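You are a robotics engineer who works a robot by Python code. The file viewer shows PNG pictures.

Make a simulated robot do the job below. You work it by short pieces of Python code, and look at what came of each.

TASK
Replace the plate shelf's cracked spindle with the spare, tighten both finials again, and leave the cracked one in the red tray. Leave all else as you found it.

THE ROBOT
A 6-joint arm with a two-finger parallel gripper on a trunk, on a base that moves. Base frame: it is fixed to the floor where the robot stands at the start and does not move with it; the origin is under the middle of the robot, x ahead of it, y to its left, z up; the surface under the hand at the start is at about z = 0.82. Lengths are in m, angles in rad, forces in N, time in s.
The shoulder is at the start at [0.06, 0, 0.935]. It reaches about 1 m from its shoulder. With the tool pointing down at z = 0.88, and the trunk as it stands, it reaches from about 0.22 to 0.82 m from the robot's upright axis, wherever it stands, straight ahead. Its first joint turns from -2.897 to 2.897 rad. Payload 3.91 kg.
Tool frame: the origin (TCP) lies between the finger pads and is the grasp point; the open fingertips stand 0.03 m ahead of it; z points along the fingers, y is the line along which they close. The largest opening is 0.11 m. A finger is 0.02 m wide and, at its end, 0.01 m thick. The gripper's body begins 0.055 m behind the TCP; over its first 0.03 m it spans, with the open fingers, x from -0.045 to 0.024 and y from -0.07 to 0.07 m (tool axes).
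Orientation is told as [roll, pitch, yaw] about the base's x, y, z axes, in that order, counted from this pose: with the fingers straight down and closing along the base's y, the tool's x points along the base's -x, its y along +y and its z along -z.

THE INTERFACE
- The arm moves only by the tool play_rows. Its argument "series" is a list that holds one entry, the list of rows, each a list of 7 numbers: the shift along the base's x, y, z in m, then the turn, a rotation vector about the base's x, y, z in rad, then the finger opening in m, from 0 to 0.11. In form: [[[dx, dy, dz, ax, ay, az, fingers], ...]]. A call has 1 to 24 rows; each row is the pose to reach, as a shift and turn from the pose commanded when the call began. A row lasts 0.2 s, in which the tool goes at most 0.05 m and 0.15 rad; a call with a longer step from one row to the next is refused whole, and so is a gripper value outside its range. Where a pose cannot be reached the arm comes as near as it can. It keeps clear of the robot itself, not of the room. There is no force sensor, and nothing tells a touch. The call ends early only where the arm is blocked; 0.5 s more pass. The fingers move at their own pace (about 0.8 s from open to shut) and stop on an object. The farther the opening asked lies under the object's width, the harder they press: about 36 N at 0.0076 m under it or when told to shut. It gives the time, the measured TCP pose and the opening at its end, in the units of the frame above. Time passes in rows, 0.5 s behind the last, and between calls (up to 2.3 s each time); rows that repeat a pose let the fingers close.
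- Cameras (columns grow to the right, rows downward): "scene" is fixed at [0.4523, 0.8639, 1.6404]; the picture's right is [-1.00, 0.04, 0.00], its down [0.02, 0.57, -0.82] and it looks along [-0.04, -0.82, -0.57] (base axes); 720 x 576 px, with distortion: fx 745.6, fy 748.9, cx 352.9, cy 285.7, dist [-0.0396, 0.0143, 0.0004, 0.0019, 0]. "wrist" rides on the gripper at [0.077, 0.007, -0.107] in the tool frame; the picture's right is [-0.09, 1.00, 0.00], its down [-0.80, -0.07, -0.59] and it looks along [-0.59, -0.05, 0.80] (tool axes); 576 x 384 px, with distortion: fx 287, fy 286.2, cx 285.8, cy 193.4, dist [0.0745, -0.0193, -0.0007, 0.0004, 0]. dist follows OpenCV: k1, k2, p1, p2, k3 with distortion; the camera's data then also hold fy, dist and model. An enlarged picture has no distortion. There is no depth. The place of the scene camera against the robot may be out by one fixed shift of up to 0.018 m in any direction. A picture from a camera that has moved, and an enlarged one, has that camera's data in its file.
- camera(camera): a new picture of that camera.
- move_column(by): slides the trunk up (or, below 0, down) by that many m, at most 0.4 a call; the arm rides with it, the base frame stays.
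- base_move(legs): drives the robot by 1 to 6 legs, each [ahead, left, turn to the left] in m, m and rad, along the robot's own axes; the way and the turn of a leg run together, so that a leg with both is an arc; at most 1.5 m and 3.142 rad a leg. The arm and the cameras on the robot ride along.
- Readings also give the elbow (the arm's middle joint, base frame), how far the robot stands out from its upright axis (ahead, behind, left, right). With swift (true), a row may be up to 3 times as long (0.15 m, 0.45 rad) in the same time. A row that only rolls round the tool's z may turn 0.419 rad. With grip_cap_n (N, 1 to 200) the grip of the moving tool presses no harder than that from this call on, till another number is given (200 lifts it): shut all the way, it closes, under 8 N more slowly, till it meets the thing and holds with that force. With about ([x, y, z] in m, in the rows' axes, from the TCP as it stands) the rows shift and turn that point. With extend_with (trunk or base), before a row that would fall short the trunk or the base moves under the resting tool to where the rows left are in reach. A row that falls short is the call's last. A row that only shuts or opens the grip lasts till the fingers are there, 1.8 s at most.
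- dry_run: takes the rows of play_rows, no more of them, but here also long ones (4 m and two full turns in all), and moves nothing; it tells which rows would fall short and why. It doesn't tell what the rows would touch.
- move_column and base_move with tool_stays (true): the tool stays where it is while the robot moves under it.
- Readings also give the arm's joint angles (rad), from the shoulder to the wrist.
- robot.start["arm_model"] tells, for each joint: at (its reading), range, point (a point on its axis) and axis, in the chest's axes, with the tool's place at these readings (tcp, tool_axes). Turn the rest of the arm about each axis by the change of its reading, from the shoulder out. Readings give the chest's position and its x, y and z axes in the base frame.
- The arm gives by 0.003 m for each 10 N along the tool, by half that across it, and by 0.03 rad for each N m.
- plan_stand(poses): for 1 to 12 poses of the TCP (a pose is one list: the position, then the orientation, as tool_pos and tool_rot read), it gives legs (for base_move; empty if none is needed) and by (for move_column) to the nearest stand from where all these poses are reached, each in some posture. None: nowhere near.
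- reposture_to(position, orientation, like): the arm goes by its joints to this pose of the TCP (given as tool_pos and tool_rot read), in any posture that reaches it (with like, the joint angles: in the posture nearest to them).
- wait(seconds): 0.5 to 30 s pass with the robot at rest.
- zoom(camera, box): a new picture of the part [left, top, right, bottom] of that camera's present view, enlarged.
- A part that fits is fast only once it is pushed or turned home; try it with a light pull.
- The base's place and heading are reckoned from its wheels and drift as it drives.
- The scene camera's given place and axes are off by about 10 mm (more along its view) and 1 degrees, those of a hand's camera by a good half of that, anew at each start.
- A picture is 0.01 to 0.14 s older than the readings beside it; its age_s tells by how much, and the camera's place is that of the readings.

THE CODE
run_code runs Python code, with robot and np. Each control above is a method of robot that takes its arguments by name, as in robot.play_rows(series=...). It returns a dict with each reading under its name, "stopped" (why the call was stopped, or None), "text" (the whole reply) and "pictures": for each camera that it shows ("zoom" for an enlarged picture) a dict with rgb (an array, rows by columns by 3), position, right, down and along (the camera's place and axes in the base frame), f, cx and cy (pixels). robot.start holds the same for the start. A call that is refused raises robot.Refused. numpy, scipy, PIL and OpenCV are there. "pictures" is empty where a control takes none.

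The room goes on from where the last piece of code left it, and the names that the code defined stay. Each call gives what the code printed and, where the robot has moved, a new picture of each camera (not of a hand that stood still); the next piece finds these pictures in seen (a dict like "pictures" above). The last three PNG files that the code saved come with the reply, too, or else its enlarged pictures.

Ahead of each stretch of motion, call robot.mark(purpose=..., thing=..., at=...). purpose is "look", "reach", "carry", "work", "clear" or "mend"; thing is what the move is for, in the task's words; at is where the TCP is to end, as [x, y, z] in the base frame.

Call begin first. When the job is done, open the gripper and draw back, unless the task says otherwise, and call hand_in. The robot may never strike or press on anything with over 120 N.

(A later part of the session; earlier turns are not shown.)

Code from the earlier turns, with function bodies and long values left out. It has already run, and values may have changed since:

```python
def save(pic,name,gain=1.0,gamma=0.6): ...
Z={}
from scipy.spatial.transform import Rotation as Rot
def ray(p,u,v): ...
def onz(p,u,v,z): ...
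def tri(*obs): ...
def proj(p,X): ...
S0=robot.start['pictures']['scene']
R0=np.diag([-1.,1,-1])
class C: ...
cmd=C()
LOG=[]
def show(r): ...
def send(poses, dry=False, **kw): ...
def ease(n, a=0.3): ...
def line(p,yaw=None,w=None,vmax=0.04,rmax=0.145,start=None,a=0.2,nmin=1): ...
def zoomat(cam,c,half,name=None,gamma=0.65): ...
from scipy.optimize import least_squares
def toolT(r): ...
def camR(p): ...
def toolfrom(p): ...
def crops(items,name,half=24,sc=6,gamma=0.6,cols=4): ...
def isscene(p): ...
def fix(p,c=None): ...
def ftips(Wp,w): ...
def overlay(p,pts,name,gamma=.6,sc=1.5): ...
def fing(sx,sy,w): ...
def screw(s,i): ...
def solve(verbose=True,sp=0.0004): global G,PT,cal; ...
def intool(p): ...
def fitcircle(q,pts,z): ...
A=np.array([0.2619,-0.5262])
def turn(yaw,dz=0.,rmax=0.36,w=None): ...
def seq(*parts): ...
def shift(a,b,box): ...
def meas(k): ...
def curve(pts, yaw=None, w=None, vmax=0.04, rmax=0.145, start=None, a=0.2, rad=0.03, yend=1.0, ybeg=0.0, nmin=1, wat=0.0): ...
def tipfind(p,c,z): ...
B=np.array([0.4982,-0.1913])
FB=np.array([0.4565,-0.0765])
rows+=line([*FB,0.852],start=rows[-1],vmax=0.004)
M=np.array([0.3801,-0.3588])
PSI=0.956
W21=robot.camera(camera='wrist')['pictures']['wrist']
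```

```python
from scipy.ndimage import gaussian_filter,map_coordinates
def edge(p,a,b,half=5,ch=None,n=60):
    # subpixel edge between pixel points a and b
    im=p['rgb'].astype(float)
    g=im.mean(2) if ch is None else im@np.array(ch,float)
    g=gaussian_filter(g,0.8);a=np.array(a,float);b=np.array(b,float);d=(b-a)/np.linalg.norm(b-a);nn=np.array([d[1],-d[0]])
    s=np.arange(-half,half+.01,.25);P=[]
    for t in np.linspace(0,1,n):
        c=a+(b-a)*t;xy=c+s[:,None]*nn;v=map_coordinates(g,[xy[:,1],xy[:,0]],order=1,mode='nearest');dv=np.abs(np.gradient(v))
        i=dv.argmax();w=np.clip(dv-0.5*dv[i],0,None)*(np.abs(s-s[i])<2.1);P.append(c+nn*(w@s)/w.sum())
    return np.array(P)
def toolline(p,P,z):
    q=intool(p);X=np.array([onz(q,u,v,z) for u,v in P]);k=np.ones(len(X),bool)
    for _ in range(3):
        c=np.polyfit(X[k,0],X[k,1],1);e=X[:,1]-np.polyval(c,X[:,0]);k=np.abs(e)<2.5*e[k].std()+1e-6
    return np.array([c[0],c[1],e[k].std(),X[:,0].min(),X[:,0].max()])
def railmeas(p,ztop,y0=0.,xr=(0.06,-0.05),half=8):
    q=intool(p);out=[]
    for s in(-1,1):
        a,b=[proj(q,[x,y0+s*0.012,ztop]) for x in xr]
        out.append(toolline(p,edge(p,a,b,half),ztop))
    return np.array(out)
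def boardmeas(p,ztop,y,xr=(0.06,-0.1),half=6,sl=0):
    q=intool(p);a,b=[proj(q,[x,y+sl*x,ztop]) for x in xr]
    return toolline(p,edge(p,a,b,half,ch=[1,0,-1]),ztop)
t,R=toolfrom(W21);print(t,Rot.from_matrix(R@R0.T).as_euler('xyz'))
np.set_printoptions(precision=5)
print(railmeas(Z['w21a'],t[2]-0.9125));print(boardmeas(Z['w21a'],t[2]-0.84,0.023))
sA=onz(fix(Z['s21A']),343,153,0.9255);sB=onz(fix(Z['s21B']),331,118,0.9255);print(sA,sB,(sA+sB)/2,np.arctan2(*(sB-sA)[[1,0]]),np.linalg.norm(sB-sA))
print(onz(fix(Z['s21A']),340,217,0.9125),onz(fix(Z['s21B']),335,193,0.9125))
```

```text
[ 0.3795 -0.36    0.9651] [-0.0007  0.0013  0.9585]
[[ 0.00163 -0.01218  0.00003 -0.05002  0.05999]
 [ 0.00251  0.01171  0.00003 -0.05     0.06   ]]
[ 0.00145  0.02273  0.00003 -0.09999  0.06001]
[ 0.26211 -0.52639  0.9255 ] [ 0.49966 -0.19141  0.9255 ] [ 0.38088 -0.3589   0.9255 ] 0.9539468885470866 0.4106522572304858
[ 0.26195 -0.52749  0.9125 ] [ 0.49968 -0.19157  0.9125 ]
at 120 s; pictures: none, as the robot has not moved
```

```python
M=np.array([0.3805,-0.3589]);PSI=0.9545
r=send(seq(dict(p=[*M,0.9328],yaw=PSI,w=0.04,vmax=0.018),dict(w=0.0,rep=3)))
def railshot(k):
    Wp=robot.camera(camera='wrist')['pictures']['wrist']; Z['W'+k]=Wp
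    zoomat('wrist',(288,125),180,'w'+k,gamma=.5)
    zoomat('scene',(402,190),30,'s'+k+'A',gamma=.5)
    zoomat('scene',(287,285),30,'s'+k+'B',gamma=.5)
    t,R=toolfrom(Wp);print(t,Rot.from_matrix(R@R0.T).as_euler('xyz'))
    return t
t=railshot('22')
print(railmeas(Z['w22'],t[2]-0.9125,xr=(0.065,0.02)));print(boardmeas(Z['w22'],t[2]-0.84,0.023,xr=(0.065,-0.01)))
```

```text
t 122.0 pos [0.3809, -0.3611, 0.9328] rot [0.002, 0.0, 0.957] w 0.0237 q [0.707, 0.52, 0.0, 1.48, 0.0, 1.143, -1.667] stopped None | cmd [ 0.3805 -0.3589  0.9328] 0.954
[ 0.38146 -0.36193  0.93219] [ 0.00314 -0.00088  0.95687]
[[ 0.00129 -0.01193  0.00002  0.02001  0.06501]
 [ 0.00321  0.01183  0.00003  0.02     0.065  ]]
[ 0.00163  0.0232   0.00002 -0.01001  0.06498]
at 122 s; pictures: scene, wrist, w22.png, s22A.png, s22B.png
```

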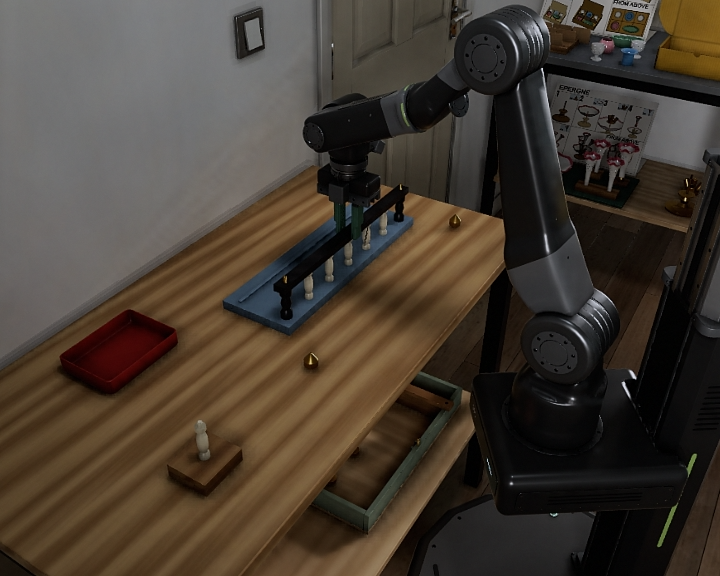

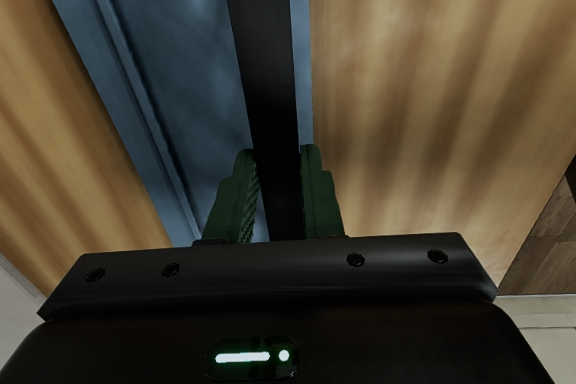

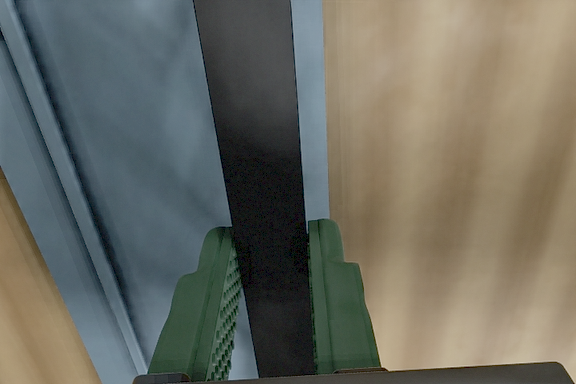

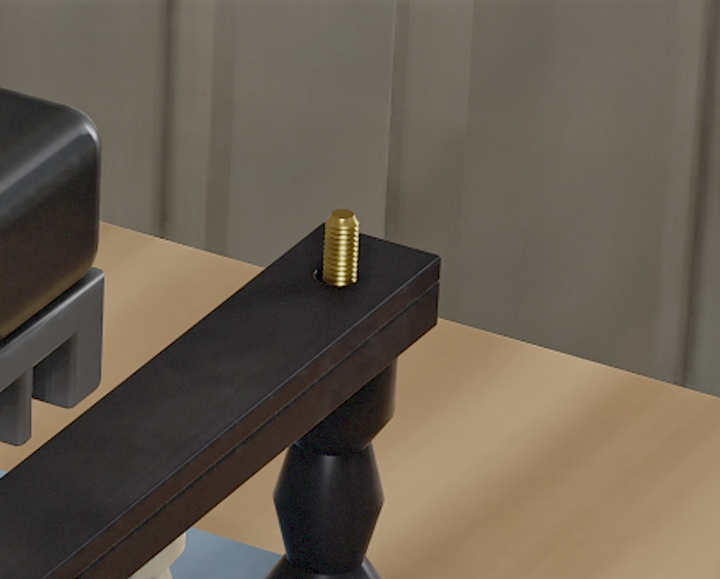

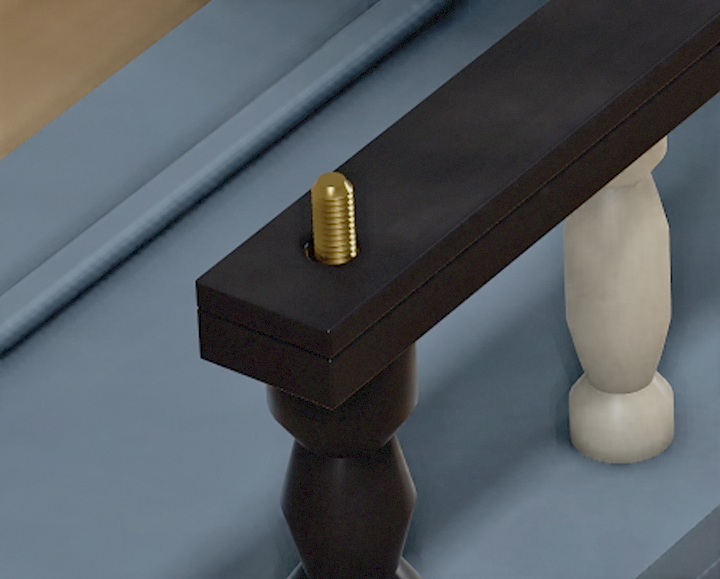

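```python
zoomat('scene',(345,225),60,'s22M',gamma=.5)
robot.mark(purpose='carry',thing='top rail',at=[*M,0.975])
r=send(line([*M,0.9428],vmax=0.004))
t=railshot('23')
zoomat('scene',(345,240),75,'s23M',gamma=.5)
```

```text
t 123.1 pos [0.3805, -0.3596, 0.9417] rot [0.002, 0.0, 0.957] w 0.0237 q [0.707, 0.508, 0.0, 1.468, 0.0, 1.168, -1.665] stopped None | cmd [ 0.3805 -0.3589  0.9428] 0.954
[ 0.37988 -0.36171  0.94227] [ 0.00234 -0.00178  0.95867]
at 123 s; pictures: scene, wrist, s23A.png, s23B.png, s23M.png
```

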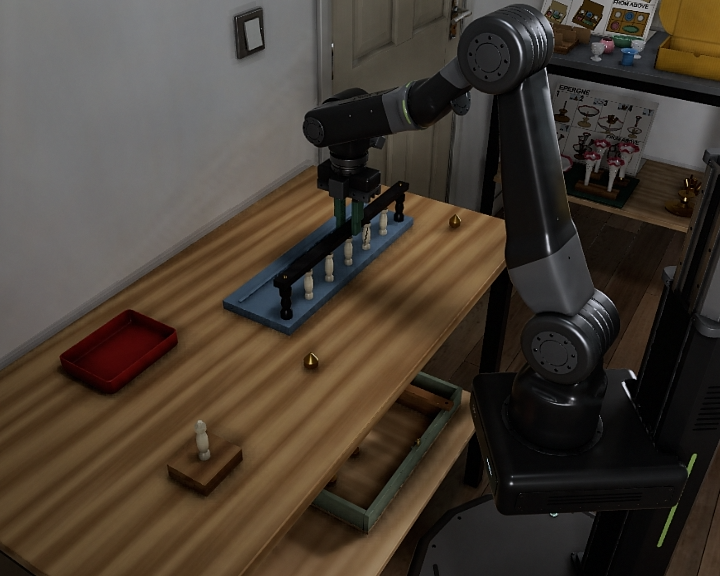

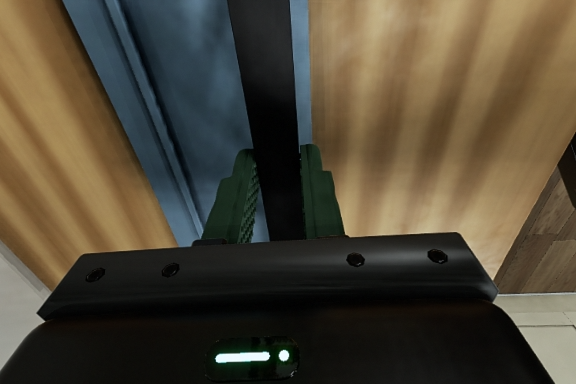

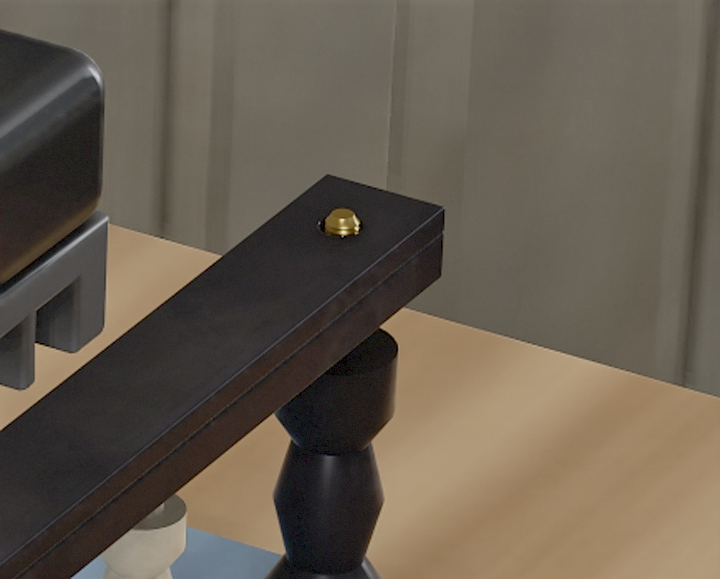

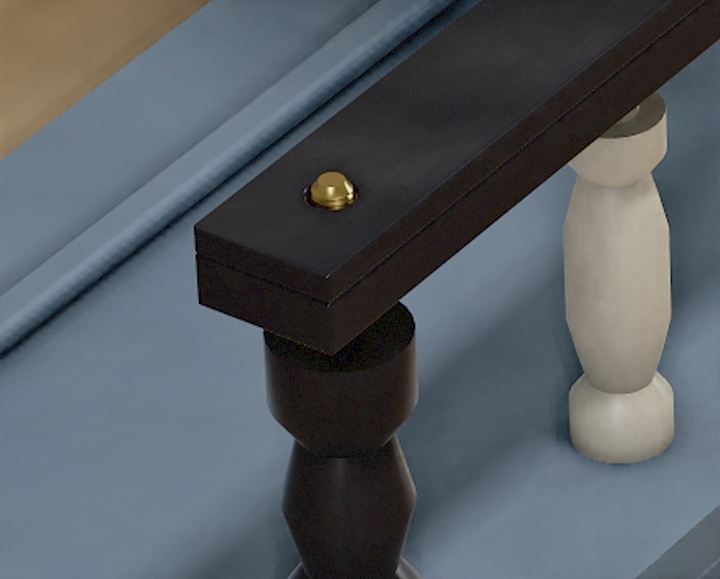

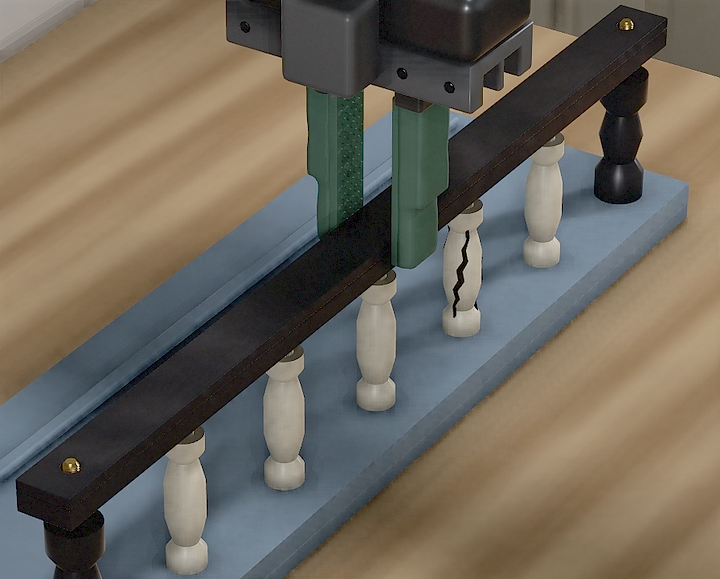

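```python
U=np.array([np.cos(PSI),np.sin(PSI)]);N=np.array([U[1],-U[0]])
RS=M-0.11*N
robot.mark(purpose='carry',thing='top rail',at=[*RS,0.852])
rows=line([*M,0.964],vmax=0.008,a=0.1)
rows+=curve([[*M,0.985],[*RS,0.985],[*RS,0.86]],rad=0.05,start=rows[-1],vmax=0.03)
rows+=line([*RS,0.852],start=rows[-1],vmax=0.004)
r=send(rows)
zoomat('scene',(380,270),120,'s24',gamma=.55)
zoomat('wrist',(288,125),180,'w24',gamma=.5)
```

```text
t 126.5 pos [0.2905, -0.2957, 0.8527] rot [0.002, 0.0, 0.957] w 0.0237 q [0.733, 0.452, 0.0, 1.881, 0.0, 0.81, -1.691] stopped None | cmd [ 0.29074 -0.29532  0.852  ] 0.954
at 127 s; pictures: scene, wrist, s24.png, w24.png
```

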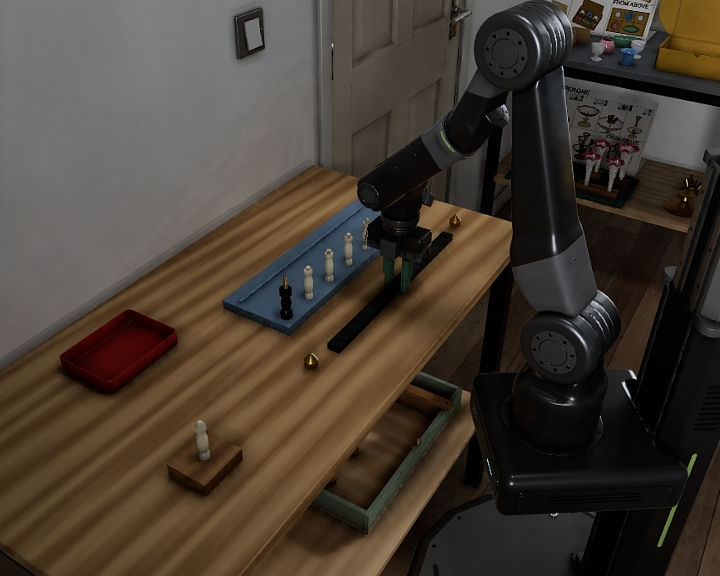

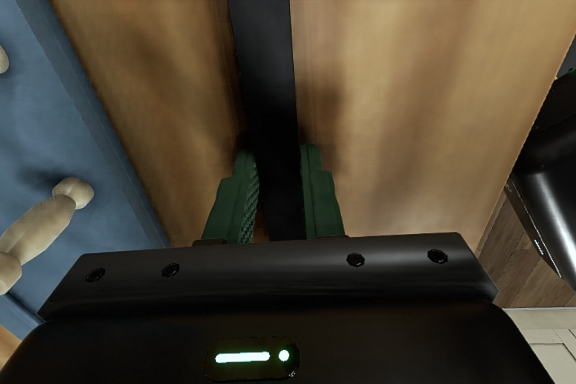

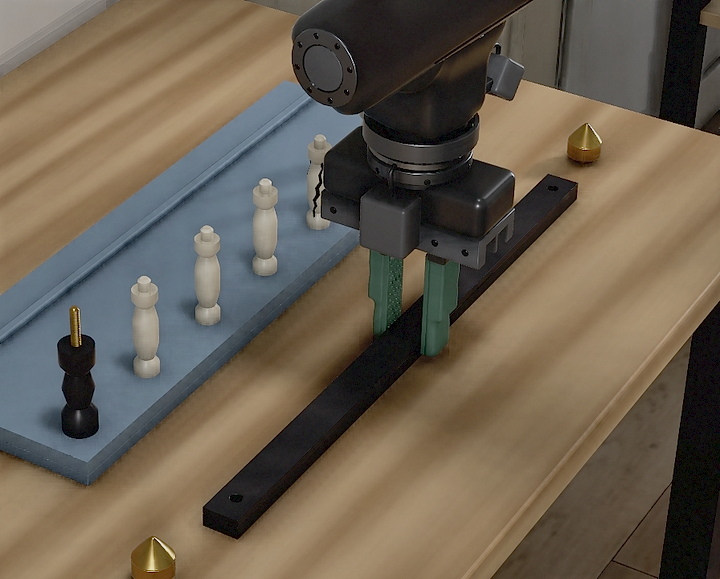

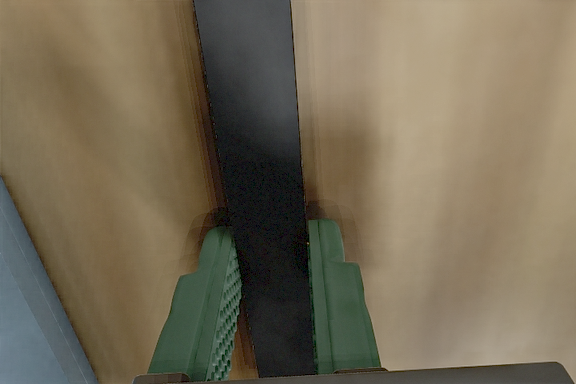

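```python
zoomat('scene',(120,350),70,'sT',gamma=.55)
zoomat('scene',(203,445),35,'sS',gamma=.55)
zoomat('scene',(358,240),30,'sC',gamma=.55)
for k in range(1,6):
    X=sA+(sB-sA)*k/6
    print(k,X[:2],proj(fix(Z['sC']),[*X[:2],0.84]),proj(fix(Z['sC']),[*X[:2],0.9005]))
```

```text
1 [ 0.3017  -0.47056] [661.14098 206.31327] [ 671.51743 -100.23465]
2 [ 0.34129 -0.41473] [459.42113 379.27138] [465.47582  66.73803]
3 [ 0.38088 -0.3589 ] [244.44057 563.59945] [245.56598 244.94929]
4 [ 0.42047 -0.30307] [ 14.84725 760.45675] [ 10.33899 435.5733 ]
5 [ 0.46007 -0.24724] [-230.90113  971.16568] [-241.86317  639.95372]
at 127 s; pictures: sT.png, sS.png, sC.png
```

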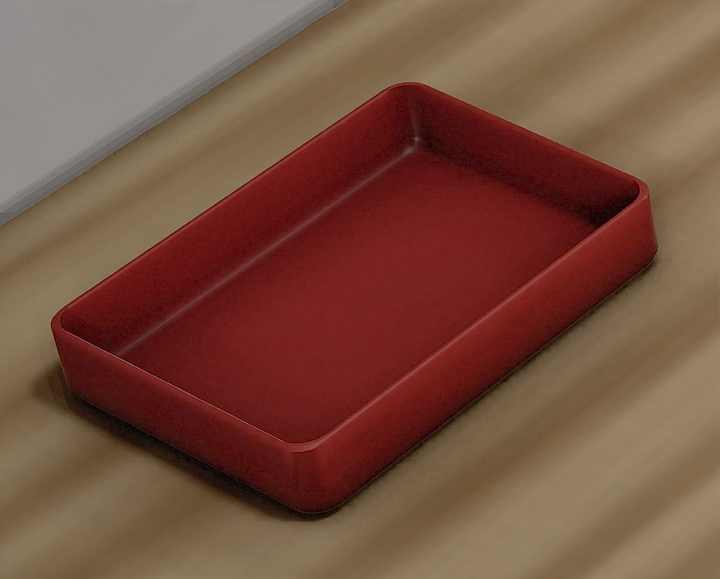

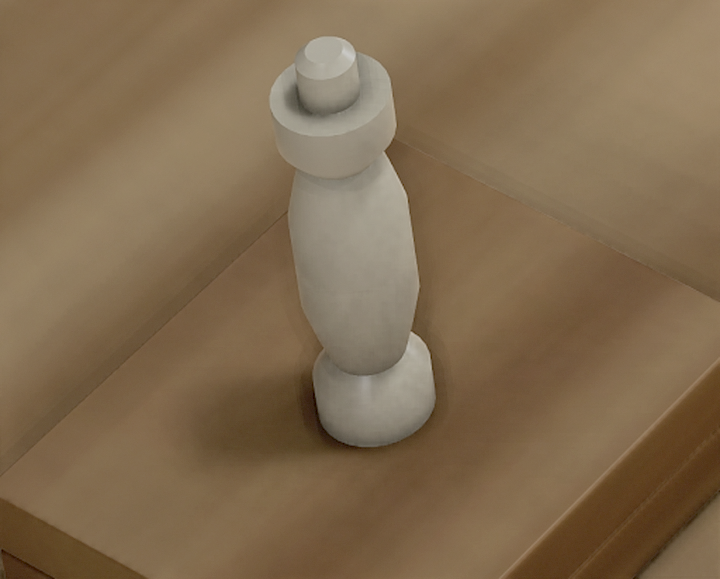

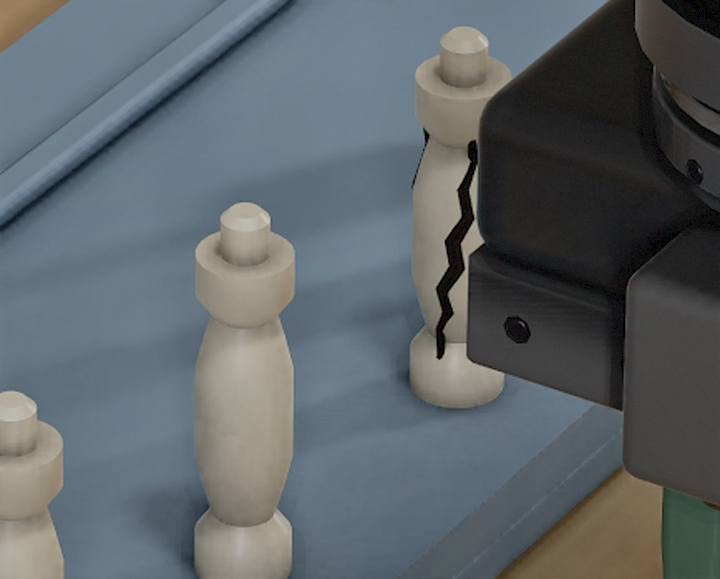

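```python
q=fix(Z['sT'])
for z in (0.845,0.848):
    TC=np.array([onz(q,u,v,z) for u,v in [(405,77),(662,187),(303,455),(43,319)]]);print(TC,TC.mean(0),np.linalg.norm(TC-np.roll(TC,1,0),axis=1))
print('bottom',onz(q,315,517,0.82),onz(q,418,143,0.823))
qs=fix(Z['sS'])
for zb in (0.838,0.84,0.844): print(zb,onz(qs,375,400,zb),onz(qs,333,92,zb+0.0585),onz(qs,324,51,zb+0.0673))
def ori(yaw,tilt=0.):
    # tilt>0: fingers lean toward the tool's +x side (the camera's side)
    return Rot.from_euler('z',yaw)*Rot.from_euler('y',tilt)
def axes(O): return O.as_matrix()@R0
print(axes(ori(2.05,0.785)))
cmd.O=ori(cmd.yaw)
def sendO(poses,dry=False,**kw):
    r=None
    for i in range(0,len(poses),24):
        ch=poses[i:i+24]
        rows=[[*map(float,np.array(p)-cmd.p),*map(float,(O*cmd.O.inv()).as_rotvec()),float(w)] for p,O,w in ch]
        if dry:
            r=robot.dry_run(series=[rows]); print(r['text']); continue
        r=robot.play_rows(series=[rows],**kw)
        cmd.p=np.array(ch[-1][0],float);cmd.O=ch[-1][1];cmd.w=ch[-1][2]
        LOG.append(r); show(r)
        if r['stopped']: print(r['text']); break
    return r
CK=(sA+(sB-sA)*2/6)[:2]
Og=ori(2.05,0.785); zt=axes(Og)[:,2]; gp=np.array([*CK,0.870]); Pg=gp-0.019*zt
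Ot=ori(1.1,-0.52); Pt=np.array([0.765,-0.115,0.855])
sendO([(cmd.p+[0,0,.1],cmd.O,.04),(Pg-0.05*zt,Og,.04),(Pg,Og,.04),(Pg+[0,0,.1],Og,.04),(Pt+[0,0,.1],Ot,.04),(Pt,Ot,.04)],dry=True)
```

```text
[[ 0.78298 -0.2225   0.845  ]
 [ 0.68456 -0.15404  0.845  ]
 [ 0.77729 -0.02395  0.845  ]
 [ 0.87451 -0.09465  0.845  ]] [ 0.77984 -0.12378  0.845  ] [0.15724 0.11989 0.15976 0.12021]
[[ 0.78172 -0.21832  0.848  ]
 [ 0.68368 -0.15012  0.848  ]
 [ 0.77606 -0.02052  0.848  ]
 [ 0.8729  -0.09095  0.848  ]] [ 0.77859 -0.11998  0.848  ] [0.15664 0.11943 0.15915 0.11975]
bottom [ 0.77786 -0.02312  0.82   ] [ 0.78025 -0.21296  0.823  ]
0.838 [0.61265 0.13006 0.838  ] [0.61215 0.12928 0.8965 ] [0.61226 0.13047 0.9053 ]
0.84 [0.61225 0.13194 0.84   ] [0.61171 0.13131 0.8985 ] [0.61182 0.13252 0.9073 ]
0.844 [0.61144 0.13569 0.844  ] [0.61085 0.13536 0.9025 ] [0.61094 0.13661 0.9113 ]
[[ 0.32616 -0.88736  0.3259 ]
 [-0.62771 -0.46107 -0.62721]
 [ 0.70683  0.      -0.70739]]
would fall short: row 3, 4, 5, 6 (row 3: joint 4 at its end (1 is at the shoulder); short by 0.031 m and 0.017 rad; another posture of the arm reaches the last pose; with extend_with the robot looks for a place from which the rows are in reach)
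at 127 s; pictures: scene, wrist
```

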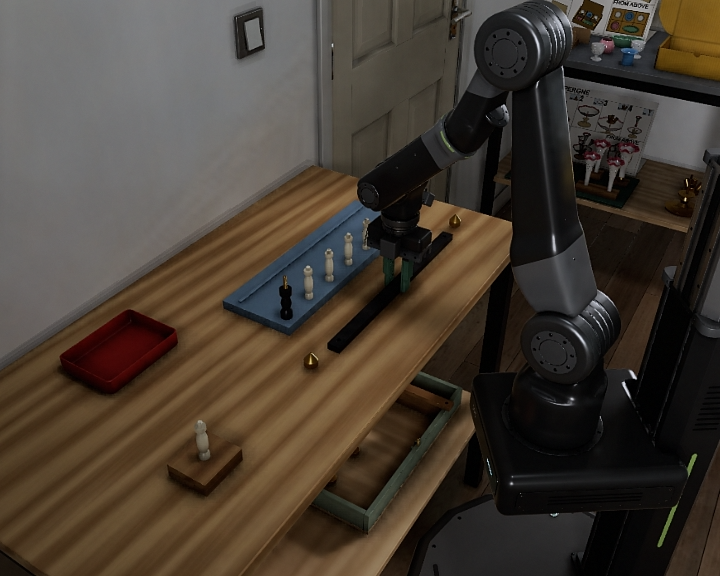

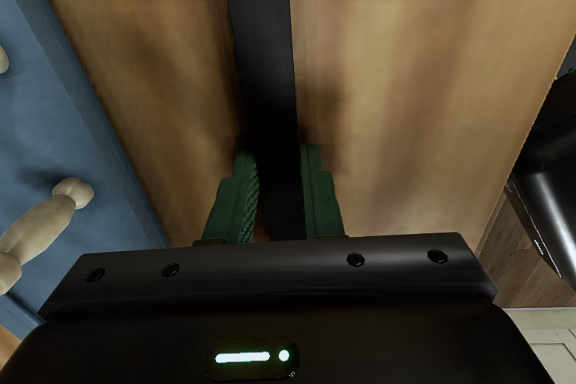

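```python
AM=robot.start['arm_model'];CH=np.array([0.0007,0.0,0.9347])
JI=[0,1,3,4,5,6]
def fk(qq,allp=False):
    Rm=np.eye(3);tm=np.zeros(3);pts=[]
    for j in JI:
        a=np.array(AM['axis'][j]);a=a/np.linalg.norm(a);p=np.array(AM['point'][j]);pts.append(Rm@p+tm+CH)
        Rj=Rot.from_rotvec(a*(qq[j]-AM['at'][j])).as_matrix();tm=Rm@(p-Rj@p)+tm;Rm=Rm@Rj
    P=Rm@np.array(AM['tcp'])+tm+CH;Rt=Rm@np.array(AM['tool_axes']).T
    return (P,Rt,pts) if allp else (P,Rt)
def ik(p,O,q0):
    Rt=axes(O)
    def f(x):
        qq=np.zeros(7);qq[JI]=x;P,R=fk(qq);return np.r_[P-p,0.2*Rot.from_matrix(R@Rt.T).as_rotvec()]
    s=least_squares(f,np.array(q0)[JI],method='lm');qq=np.zeros(7);qq[JI]=s.x;return qq,np.linalg.norm(s.fun)
qn=np.array(LOG[-1]['joint angles']);print(fk(qn)[0],LOG[-1]['tool_pos'])
np.set_printoptions(precision=3)
for yaw in(1.6,1.8,2.0):
  for tl in(-0.6,-0.5,0.5,0.6,0.7):
    qq=qn
    for s in np.linspace(0.2,1,5):
        O=ori(0.95+(yaw-.95)*s,tl*s); qq,e=ik(gp-0.019*axes(O)[:,2],O,qq)
    print(yaw,tl,qq,round(e,4))
print('tray')
for yaw in(0.95,1.4,2.0,2.5):
  for tl in(-0.6,0.6):
    qq=np.array([0.1,1.0,0,0.7,0,1.4,-1.2])
    for s in np.linspace(0.2,1,5):
        O=ori(yaw,tl*s); qq,e=ik(np.array([0.77,-0.12,0.855]),O,qq)
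    print(yaw,tl,qq,round(e,4))
```

```text
[ 0.29093 -0.29406  0.85398] [0.2905, -0.2957, 0.8527]
1.6 -0.6 [ 0.986  0.875  0.     1.063  0.306  1.723 -2.621] 0.0
1.6 -0.5 [ 0.968  0.828  0.     1.126  0.264  1.618 -2.613] 0.0
1.6 0.5 [ 0.725  0.52   0.     1.872 -0.771  0.524 -1.691] 0.0
1.6 0.6 [ 0.735  0.521  0.     1.955 -1.108  0.473 -1.37 ] 0.0
1.6 0.7 [ 0.758  0.529  0.     2.019 -1.46   0.475 -1.043] 0.0
1.8 -0.6 [ 0.947  0.896  0.     1.038  0.224  1.767 -2.767] 0.0
1.8 -0.5 [ 0.934  0.845  0.     1.105  0.192  1.655 -2.764] 0.0
1.8 0.5 [ 0.76   0.499  0.     1.9   -0.721  0.409 -1.94 ] 0.0
1.8 0.6 [ 0.802  0.497  0.     2.003 -1.221  0.313 -1.478] 0.0
1.8 0.7 [ 0.877  0.502  0.     2.065 -1.798  0.3   -0.967] 0.0
2.0 -0.6 [ 0.907  0.909  0.     1.029  0.135  1.79  -2.918] 0.0
2.0 -0.5 [ 0.899  0.856  0.     1.098  0.116  1.675 -2.916] 0.0
2.0 0.5 [ 0.79   0.484  0.     1.896 -0.53   0.331 -2.324] 0.0
2.0 0.6 [ 0.873  0.483  0.     2.031 -1.282  0.156 -1.639] 0.0
2.0 0.7 [ 1.056  0.48   0.     2.037 -2.493  0.091 -0.58 ] 0.0
tray
0.95 -0.6 [ 0.245  1.043  0.     0.769  0.611  1.161 -1.396] 0.0
0.95 0.6 [-0.039  1.405  0.     0.198 -0.489  1.896 -0.985] 0.0
1.4 -0.6 [ 0.255  1.174  0.     0.499  0.599  1.534 -1.698] 0.0
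1.4 0.6 [-0.065  1.207  0.     0.636 -0.583  1.476 -1.225] 0.0
2.0 -0.6 [ 0.22   1.437  0.    -0.046  0.541  2.076 -2.032] 0.0
2.0 0.6 [-0.052  1.034  0.     1.016 -0.688  0.97  -1.583] 0.0
2.5 -0.6 [ 0.161  1.574  0.    -0.331  0.39   2.338 -2.441] 0.0203
2.5 0.6 [-0.001  0.945  0.     1.195 -0.641  0.6   -2.036] 0.0
at 127 s; pictures: none, as the robot has not moved
```

```python
np.set_printoptions(precision=4)
cmd.tl=0.0
def curveO(pts,yaw,tl,w=None,start=None,**k):
    # start: (p,yaw,tilt,w); returns rows (p,yaw,tilt,w)
    p0,y0,t0,w0=start if start else (cmd.p,cmd.yaw,cmd.tl,cmd.w)
    ang=np.hypot(yaw-y0,tl-t0)
    L=curve(pts,yaw=ang,w=w,start=(p0,0.,w0),**k)
    return [(p,y0+(yaw-y0)*(a/ang if ang else 1),t0+(tl-t0)*(a/ang if ang else 1),ww) for p,a,ww in L]
def go(rows,dry=False,**kw):
    cmd.O=ori(cmd.yaw,cmd.tl)
    if dry:
        qq=np.array(LOG[-1]['joint angles']);mx=0;lo=qq.copy();hi=qq.copy()
        for p,y,t,w in rows:
            q2,e=ik(p,ori(y,t),qq);mx=max(mx,np.abs(q2-qq).max());qq=q2;lo=np.minimum(lo,qq);hi=np.maximum(hi,qq)
            if e>1e-4: print('unreachable',p,e)
        print(len(rows),'rows; max joint step',round(mx,3),'lo',lo,'hi',hi);return
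    r=sendO([(p,ori(y,t),w) for p,y,t,w in rows],**kw)
    cmd.yaw,cmd.tl=rows[-1][1],rows[-1][2]
    return r
YG,TG=1.9,-0.65
zt=axes(ori(YG,TG))[:,2];Pg=gp-0.019*zt;Pp=Pg-0.06*zt;print(Pg,Pp)
robot.mark(purpose='clear',thing='top rail',at=[*RS,0.89])
r=send(seq(dict(w=0.04,rep=2),dict(dz=0.035,vmax=0.025)))
robot.mark(purpose='reach',thing='cracked spindle',at=list(Pg))
rows=curveO([[*RS,0.99],[Pp[0]+.003,Pp[1]-.012,0.99],Pp],YG,TG,0.038,rad=0.05,ybeg=0.15,vmax=0.035)
go(rows,dry=True)
r=go(rows)
W25=robot.camera(camera='wrist')['pictures']['wrist']
zoomat('wrist',(285,130),110,'w25',gamma=.55)
zoomat('scene',(360,220),50,'s25',gamma=.55)
```

```text
[ 0.345  -0.4256  0.8851] [ 0.3567 -0.46    0.9329]
t 128.9 pos [0.29, -0.2961, 0.8873] rot [0.002, 0.0, 0.957] w 0.0397 q [0.735, 0.382, 0.0, 1.847, 0.002, 0.915, -1.693] stopped None | cmd [ 0.2907 -0.2953  0.887 ] 0.954
12 rows; max joint step 0.174 lo [ 0.735   0.2877  0.      0.7945  0.001   0.915  -2.8227] hi [ 0.9687  0.9592  0.      1.847   0.2433  2.0105 -1.6915]
t 132.4 pos [0.3569, -0.46, 0.9332] rot [0.003, -0.653, 1.899] w 0.0378 q [0.944, 0.951, 0.0, 0.805, 0.194, 2.007, -2.819] stopped None | cmd [ 0.3567 -0.46    0.9329] 0.954
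at 132 s; pictures: scene, wrist, w25.png, s25.png
```

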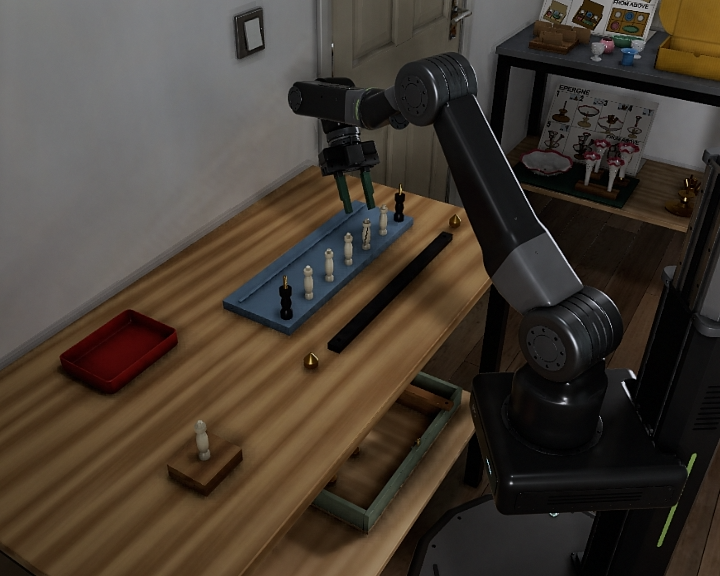

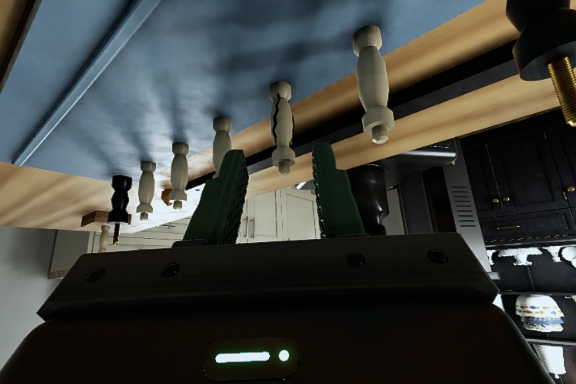

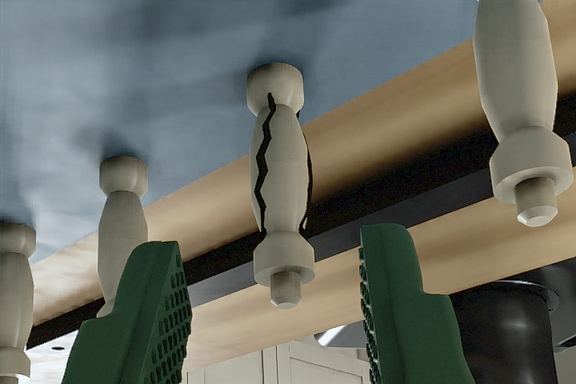

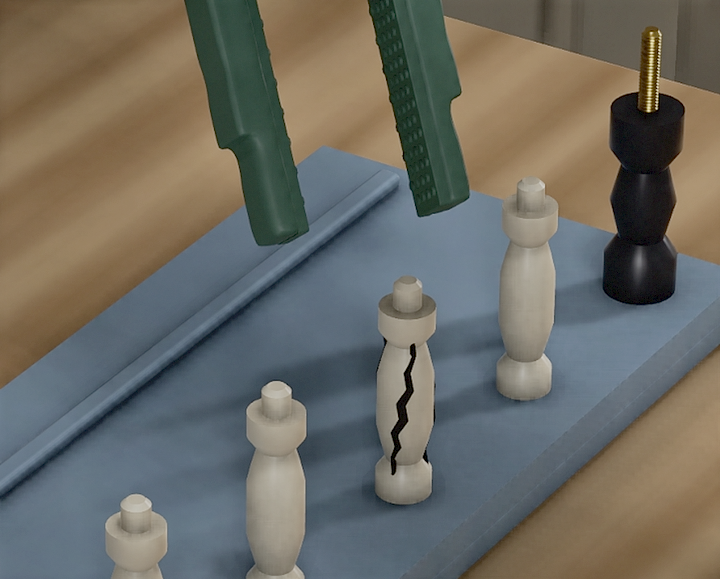

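```python
X,e=tri((fix(Z['w25']),286,305),(fix(Z['s25']),407,280));print(X,e)
t,R=toolfrom(W25);print(t,R.T@(X-t), R.T@(np.array([*CK,0.907])-t))
print(proj(fix(Z['w25']),[*CK,0.9073]),proj(fix(Z['w25']),[*CK,0.84]))
rows=curveO([Pg+axes(ori(YG,TG))[:,1]*0.0005],YG,TG,0.036,vmax=0.02)
r=go(rows)
zoomat('wrist',(285,150),110,'w26',gamma=.55)
zoomat('scene',(360,220),50,'s26',gamma=.55)
```

```text
[ 0.3416 -0.4147  0.9068] [0.0002, 0.0002]
[ 0.3574 -0.4589  0.9329] [-0.0215  0.0005  0.0493] [-0.0216  0.0008  0.0492]
[286.4801 306.5445] [274.7879  81.1286]
t 133.8 pos [0.3451, -0.4276, 0.8832] rot [-0.002, -0.649, 1.903] w 0.0359 q [0.93, 0.923, 0.0, 1.009, 0.192, 1.829, -2.843] stopped None | cmd [ 0.3445 -0.4258  0.8851] 1.9
at 134 s; pictures: scene, wrist, w26.png, s26.png
```

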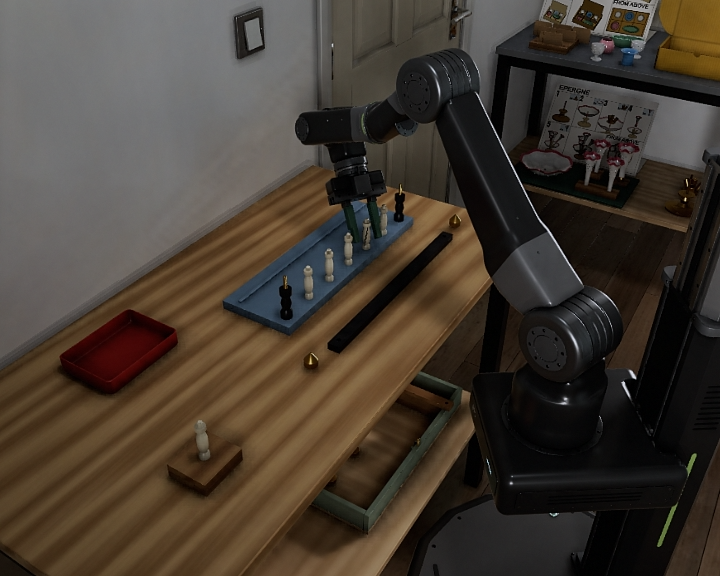

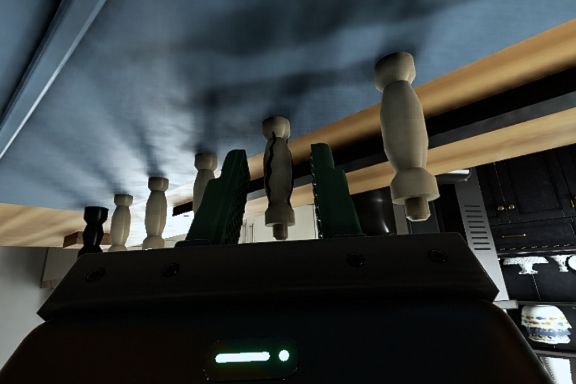

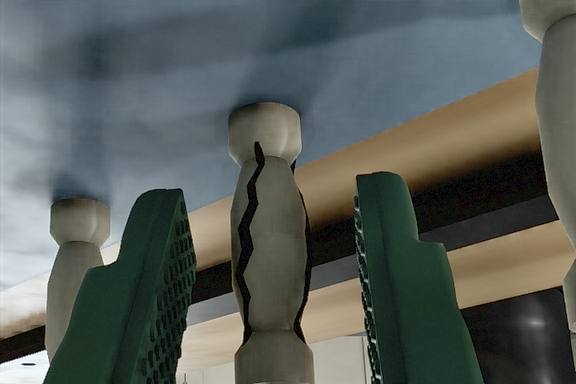

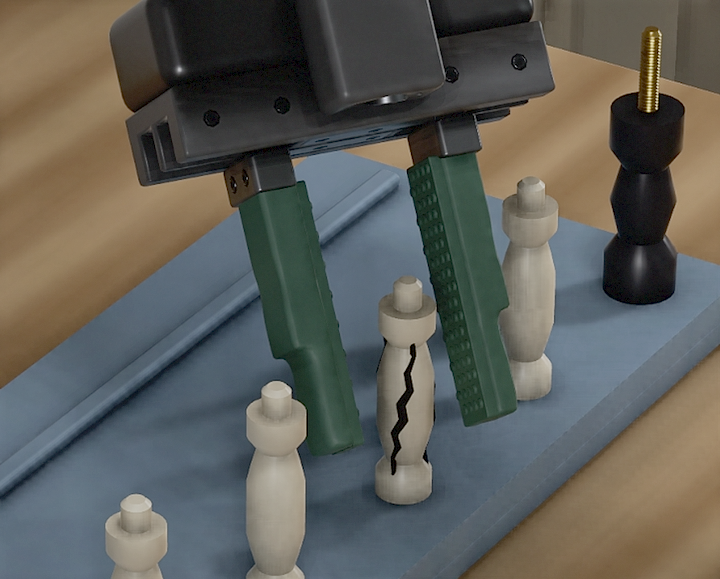

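```python
robot.mark(purpose='carry',thing='cracked spindle',at=[0.779,-0.122,0.855])
p=cmd.p.copy()
rows=[(p,YG,TG,0.0)]*4
rows+=curveO([p+[0,0,0.02]],YG,TG,start=rows[-1],vmax=0.006)
r=go(rows,grip_cap_n=22)
zoomat('wrist',(285,130),110,'w27',gamma=.55)
zoomat('scene',(364,228),36,'s27',gamma=.55)
```

```text
t 137.0 pos [0.3447, -0.4267, 0.9041] rot [0.001, -0.655, 1.903] w 0.0147 q [0.93, 0.902, 0.0, 0.988, 0.194, 1.876, -2.834] stopped None | cmd [ 0.3445 -0.4258  0.9051] 1.9
at 137 s; pictures: scene, wrist, w27.png, s27.png
```

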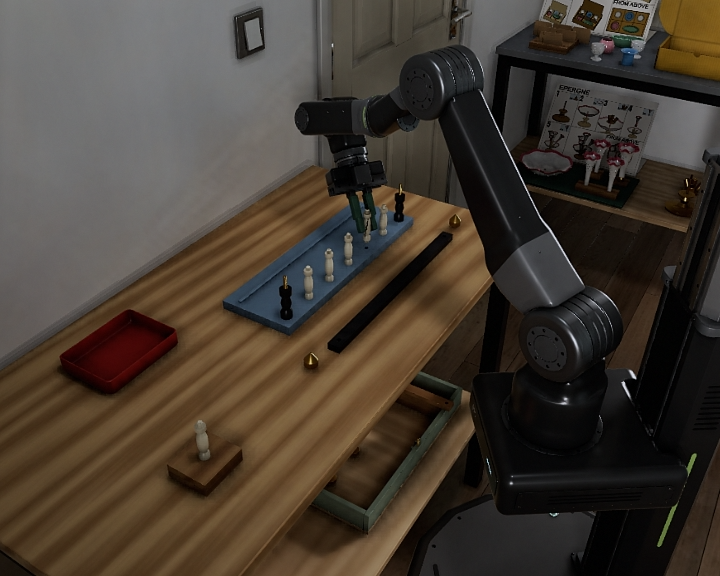

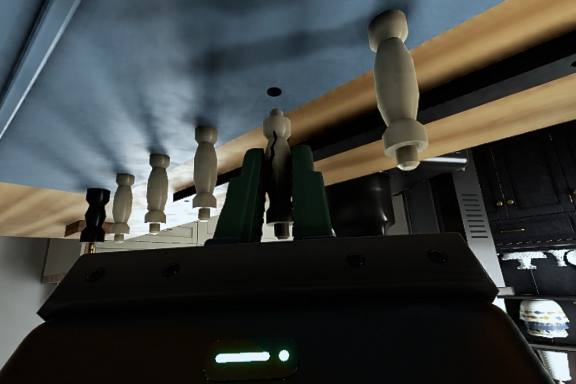

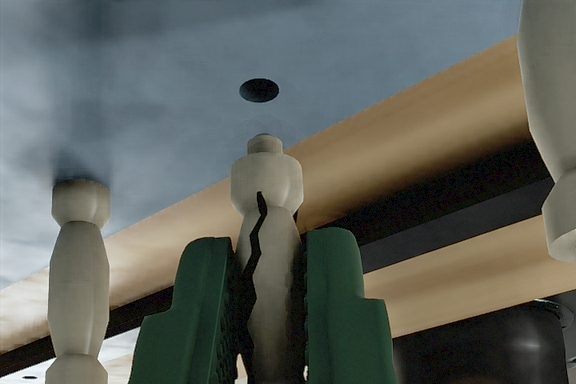

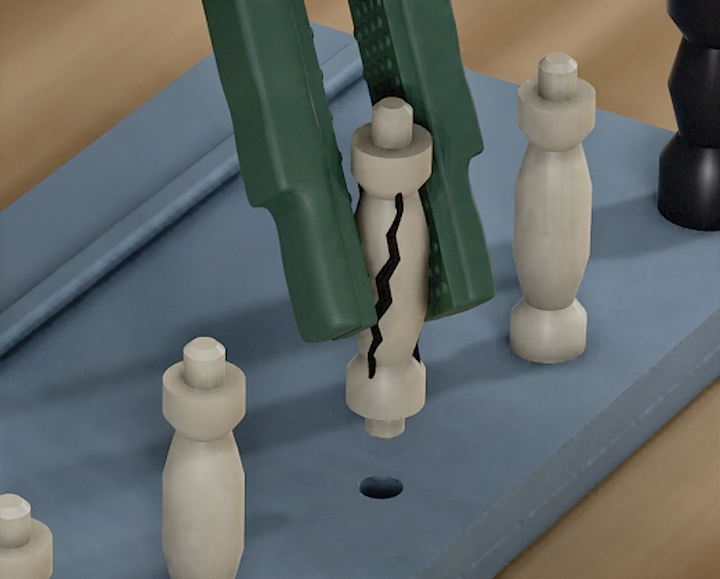

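```python
SK,e=tri((fix(Z['w27']),259,90),(fix(Z['s27']),381,487));print(SK,e,onz(fix(Z['s27']),381,487,0.84),onz(fix(Z['w27']),259,90,0.84))
YT,TT=1.6,0.65
Pt=np.array([0.779,-0.122,0.8405])-0.019*axes(ori(YT,TT))[:,2];print(Pt)
p=cmd.p
rows=curveO([[p[0]+0.005,p[1]-0.005,1.0],[Pt[0],Pt[1],0.97],Pt+[0,0,0.018]],YT,TT,rad=0.08,yend=0.85,vmax=0.042)
go(rows,dry=True)
for p_,y_,t_,w_ in rows[:10]:
    a=axes(ori(y_,t_));ft=p_+a@(np.array([0,0,0.019])+0.04*np.array([0.605,0,0.796]));print(p_,round(t_,2),'foot u,n,z',(ft[:2]-A)@U,(ft[:2]-A)@N,ft[2])
```

```text
[ 0.3416 -0.416   0.8385] [0.0001, 0.0001] [ 0.3417 -0.4136  0.84  ] [ 0.3422 -0.418   0.84  ]
[ 0.7787 -0.1105  0.8556]
20 rows; max joint step 0.135 lo [-0.0894  0.6046  0.      0.6936 -0.6643  1.2519 -2.834 ] hi [ 0.9319  1.1521  0.      1.1768  0.194   1.876  -1.3351]
[ 0.3448 -0.426   0.9103] -0.63 foot u,n,z 0.13573689681643383 0.0014233230646716985 0.8549763466213229
[ 0.3459 -0.4267  0.9259] -0.56 foot u,n,z 0.13378535512857417 0.0055860324179848484 0.8700253895310935
[ 0.3503 -0.4257  0.9515] -0.48 foot u,n,z 0.13425415067063895 0.012596769173896976 0.8952290309034643
[ 0.3672 -0.416   0.9817] -0.39 foot u,n,z 0.14891245023101715 0.024571229372621458 0.925423962941084
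[ 0.399  -0.3937  0.9952] -0.3 foot u,n,z 0.18223651007585823 0.04129529251806067 0.9394599255269819
[ 0.4324 -0.3689  0.9942] -0.22 foot u,n,z 0.21853743133951178 0.05772868024939504 0.9393427726051184
[ 0.4658 -0.344   0.9919] -0.13 foot u,n,z 0.25478681678002224 0.07386537416429458 0.9383154338998126
[ 0.4992 -0.3191  0.9895] -0.04 foot u,n,z 0.29099290851040416 0.08977411342439477 0.9376922462726539
[ 0.5326 -0.2941  0.9872] 0.04 foot u,n,z 0.32718980814772797 0.10543193782940093 0.9374602972149926
[ 0.566  -0.2692  0.9849] 0.13 foot u,n,z 0.3634125402149791 0.12081906659391964 0.9376037217048226
at 137 s; pictures: none, as the robot has not moved
```

```python
r=go(rows)
W28=robot.camera(camera='wrist')['pictures']['wrist']
zoomat('scene',(120,340),70,'s28',gamma=.55)
zoomat('wrist',(285,150),144,'w28',gamma=.55)
```

```text
t 141.8 pos [0.7795, -0.1103, 0.873] rot [0.002, 0.65, 1.601] w 0.0147 q [-0.091, 1.15, 0.0, 0.728, -0.665, 1.363, -1.333] stopped None | cmd [ 0.7787 -0.1105  0.8736] 1.9
at 142 s; pictures: scene, wrist, s28.png, w28.png
```

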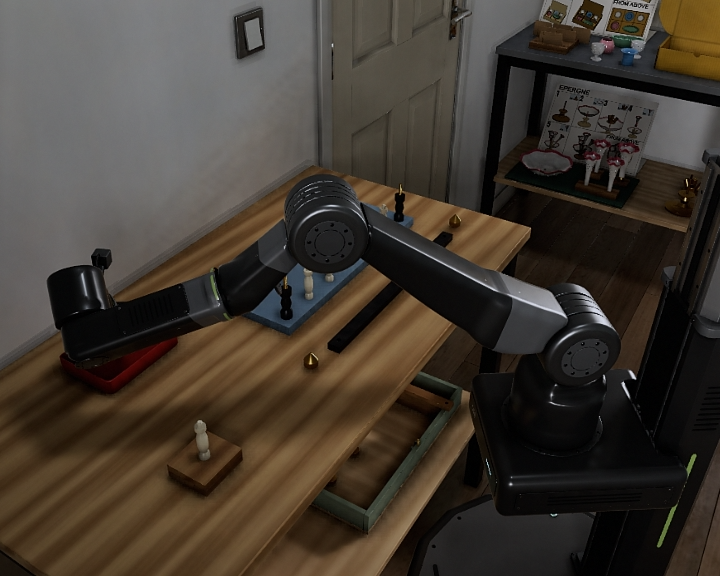

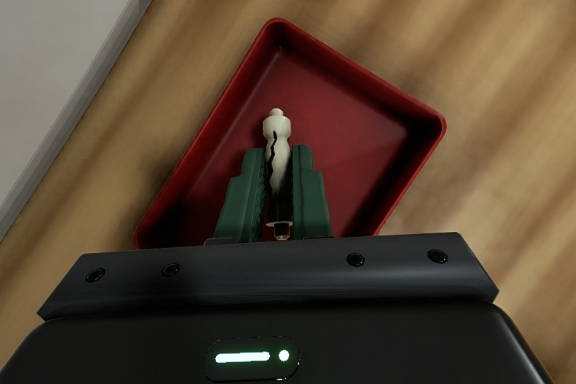

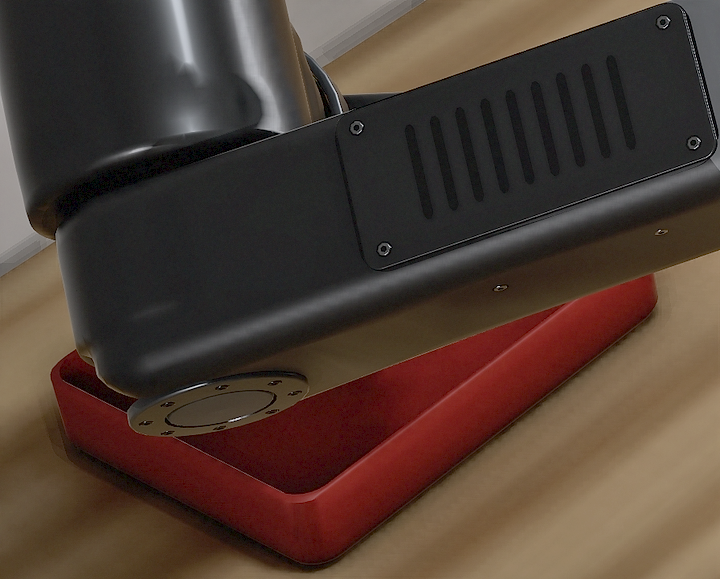

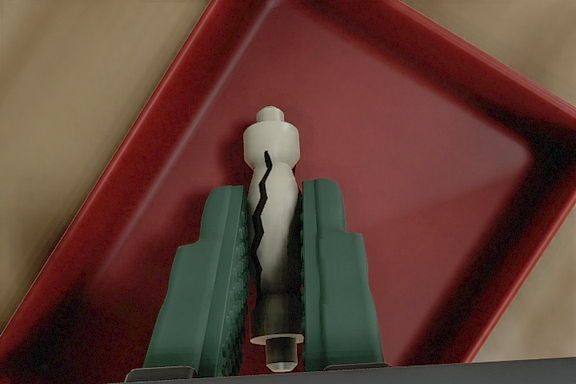

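```python
rows=curveO([Pt],YT,TT,vmax=0.007)
r=go(rows)
zoomat('wrist',(285,150),144,'w29',gamma=.55)
robot.mark(purpose='clear',thing='cracked spindle',at=list(Pt+[0,0,0.06]))
rows=[(Pt,YT,TT,0.022),(Pt,YT,TT,0.032)]
rows+=curveO([Pt+[0,0.015,0.06]],YT-0.05,TT-0.1,start=rows[-1],vmax=0.025)
r=go(rows)
```

```text
t 142.9 pos [0.779, -0.1097, 0.8548] rot [0.003, 0.65, 1.597] w 0.0147 q [-0.091, 1.168, 0.0, 0.745, -0.67, 1.337, -1.311] stopped None | cmd [ 0.7787 -0.1105  0.8556] 1.6
t 145.1 pos [0.7798, -0.0962, 0.915] rot [-0.001, 0.554, 1.552] w 0.0317 q [-0.094, 1.119, 0.0, 0.625, -0.552, 1.484, -1.382] stopped None | cmd [ 0.7787 -0.0955  0.9156] 1.6
at 145 s; pictures: scene, wrist, w29.png
```

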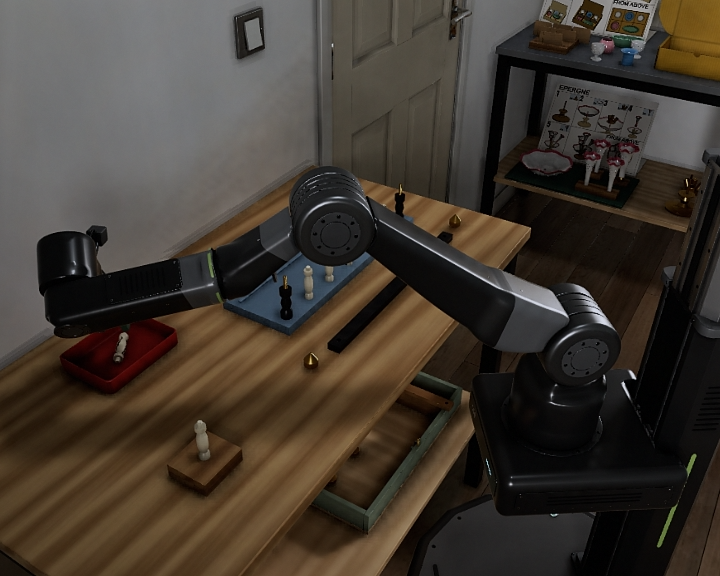

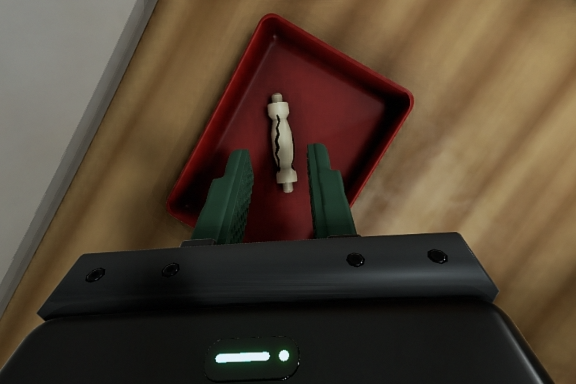

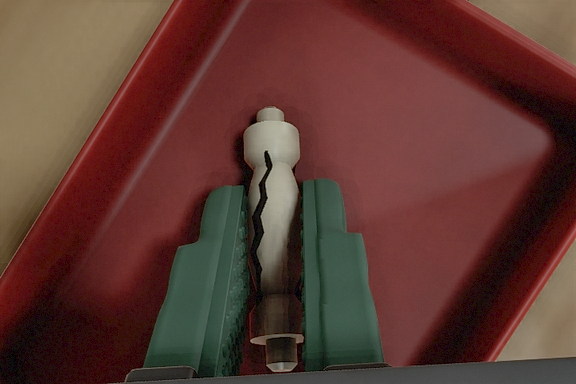

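```python
SPR=np.array([0.6118,0.1325])
robot.mark(purpose='reach',thing='spare spindle',at=[*SPR,0.897])
rows=curveO([[0.755,-0.05,0.99],[*SPR,0.995],[*SPR,0.962]],PSI,0.0,0.04,rad=0.06,yend=0.85)
go(rows,dry=True)
r=go(rows)
W30=robot.camera(camera='wrist')['pictures']['wrist']
zoomat('wrist',(285,115),72,'w30',gamma=.55)
zoomat('scene',(200,425),55,'s30',gamma=.55)
t,R=toolfrom(W30);print(t,Rot.from_matrix(R@R0.T).as_euler('xyz'))
print({kk:np.round(proj(fix(Z['s30']),X)).tolist() for kk,X in ftips(W30,.04).items() if kk[2]==0})
```

```text
11 rows; max joint step 0.115 lo [-0.3491  0.6583  0.      0.5253 -0.552   1.3227 -1.382 ] hi [-0.0913  1.119   0.      1.1533  0.0011  1.6961 -0.6057]
t 147.7 pos [0.6115, 0.1345, 0.9621] rot [-0.003, 0.003, 0.958] w 0.0396 q [-0.354, 0.663, 0.0, 1.155, -0.003, 1.323, -0.6] stopped None | cmd [0.6118 0.1325 0.962 ] 1.55
[0.6101 0.1311 0.9616] [-0.0034  0.0033  0.9545]
{(-1, -1, 0): [247.0, 168.0], (-1, 1, 0): [395.0, 242.0], (1, -1, 0): [312.0, 112.0], (1, 1, 0): [459.0, 183.0]}
at 148 s; pictures: scene, wrist, w30.png, s30.png
```

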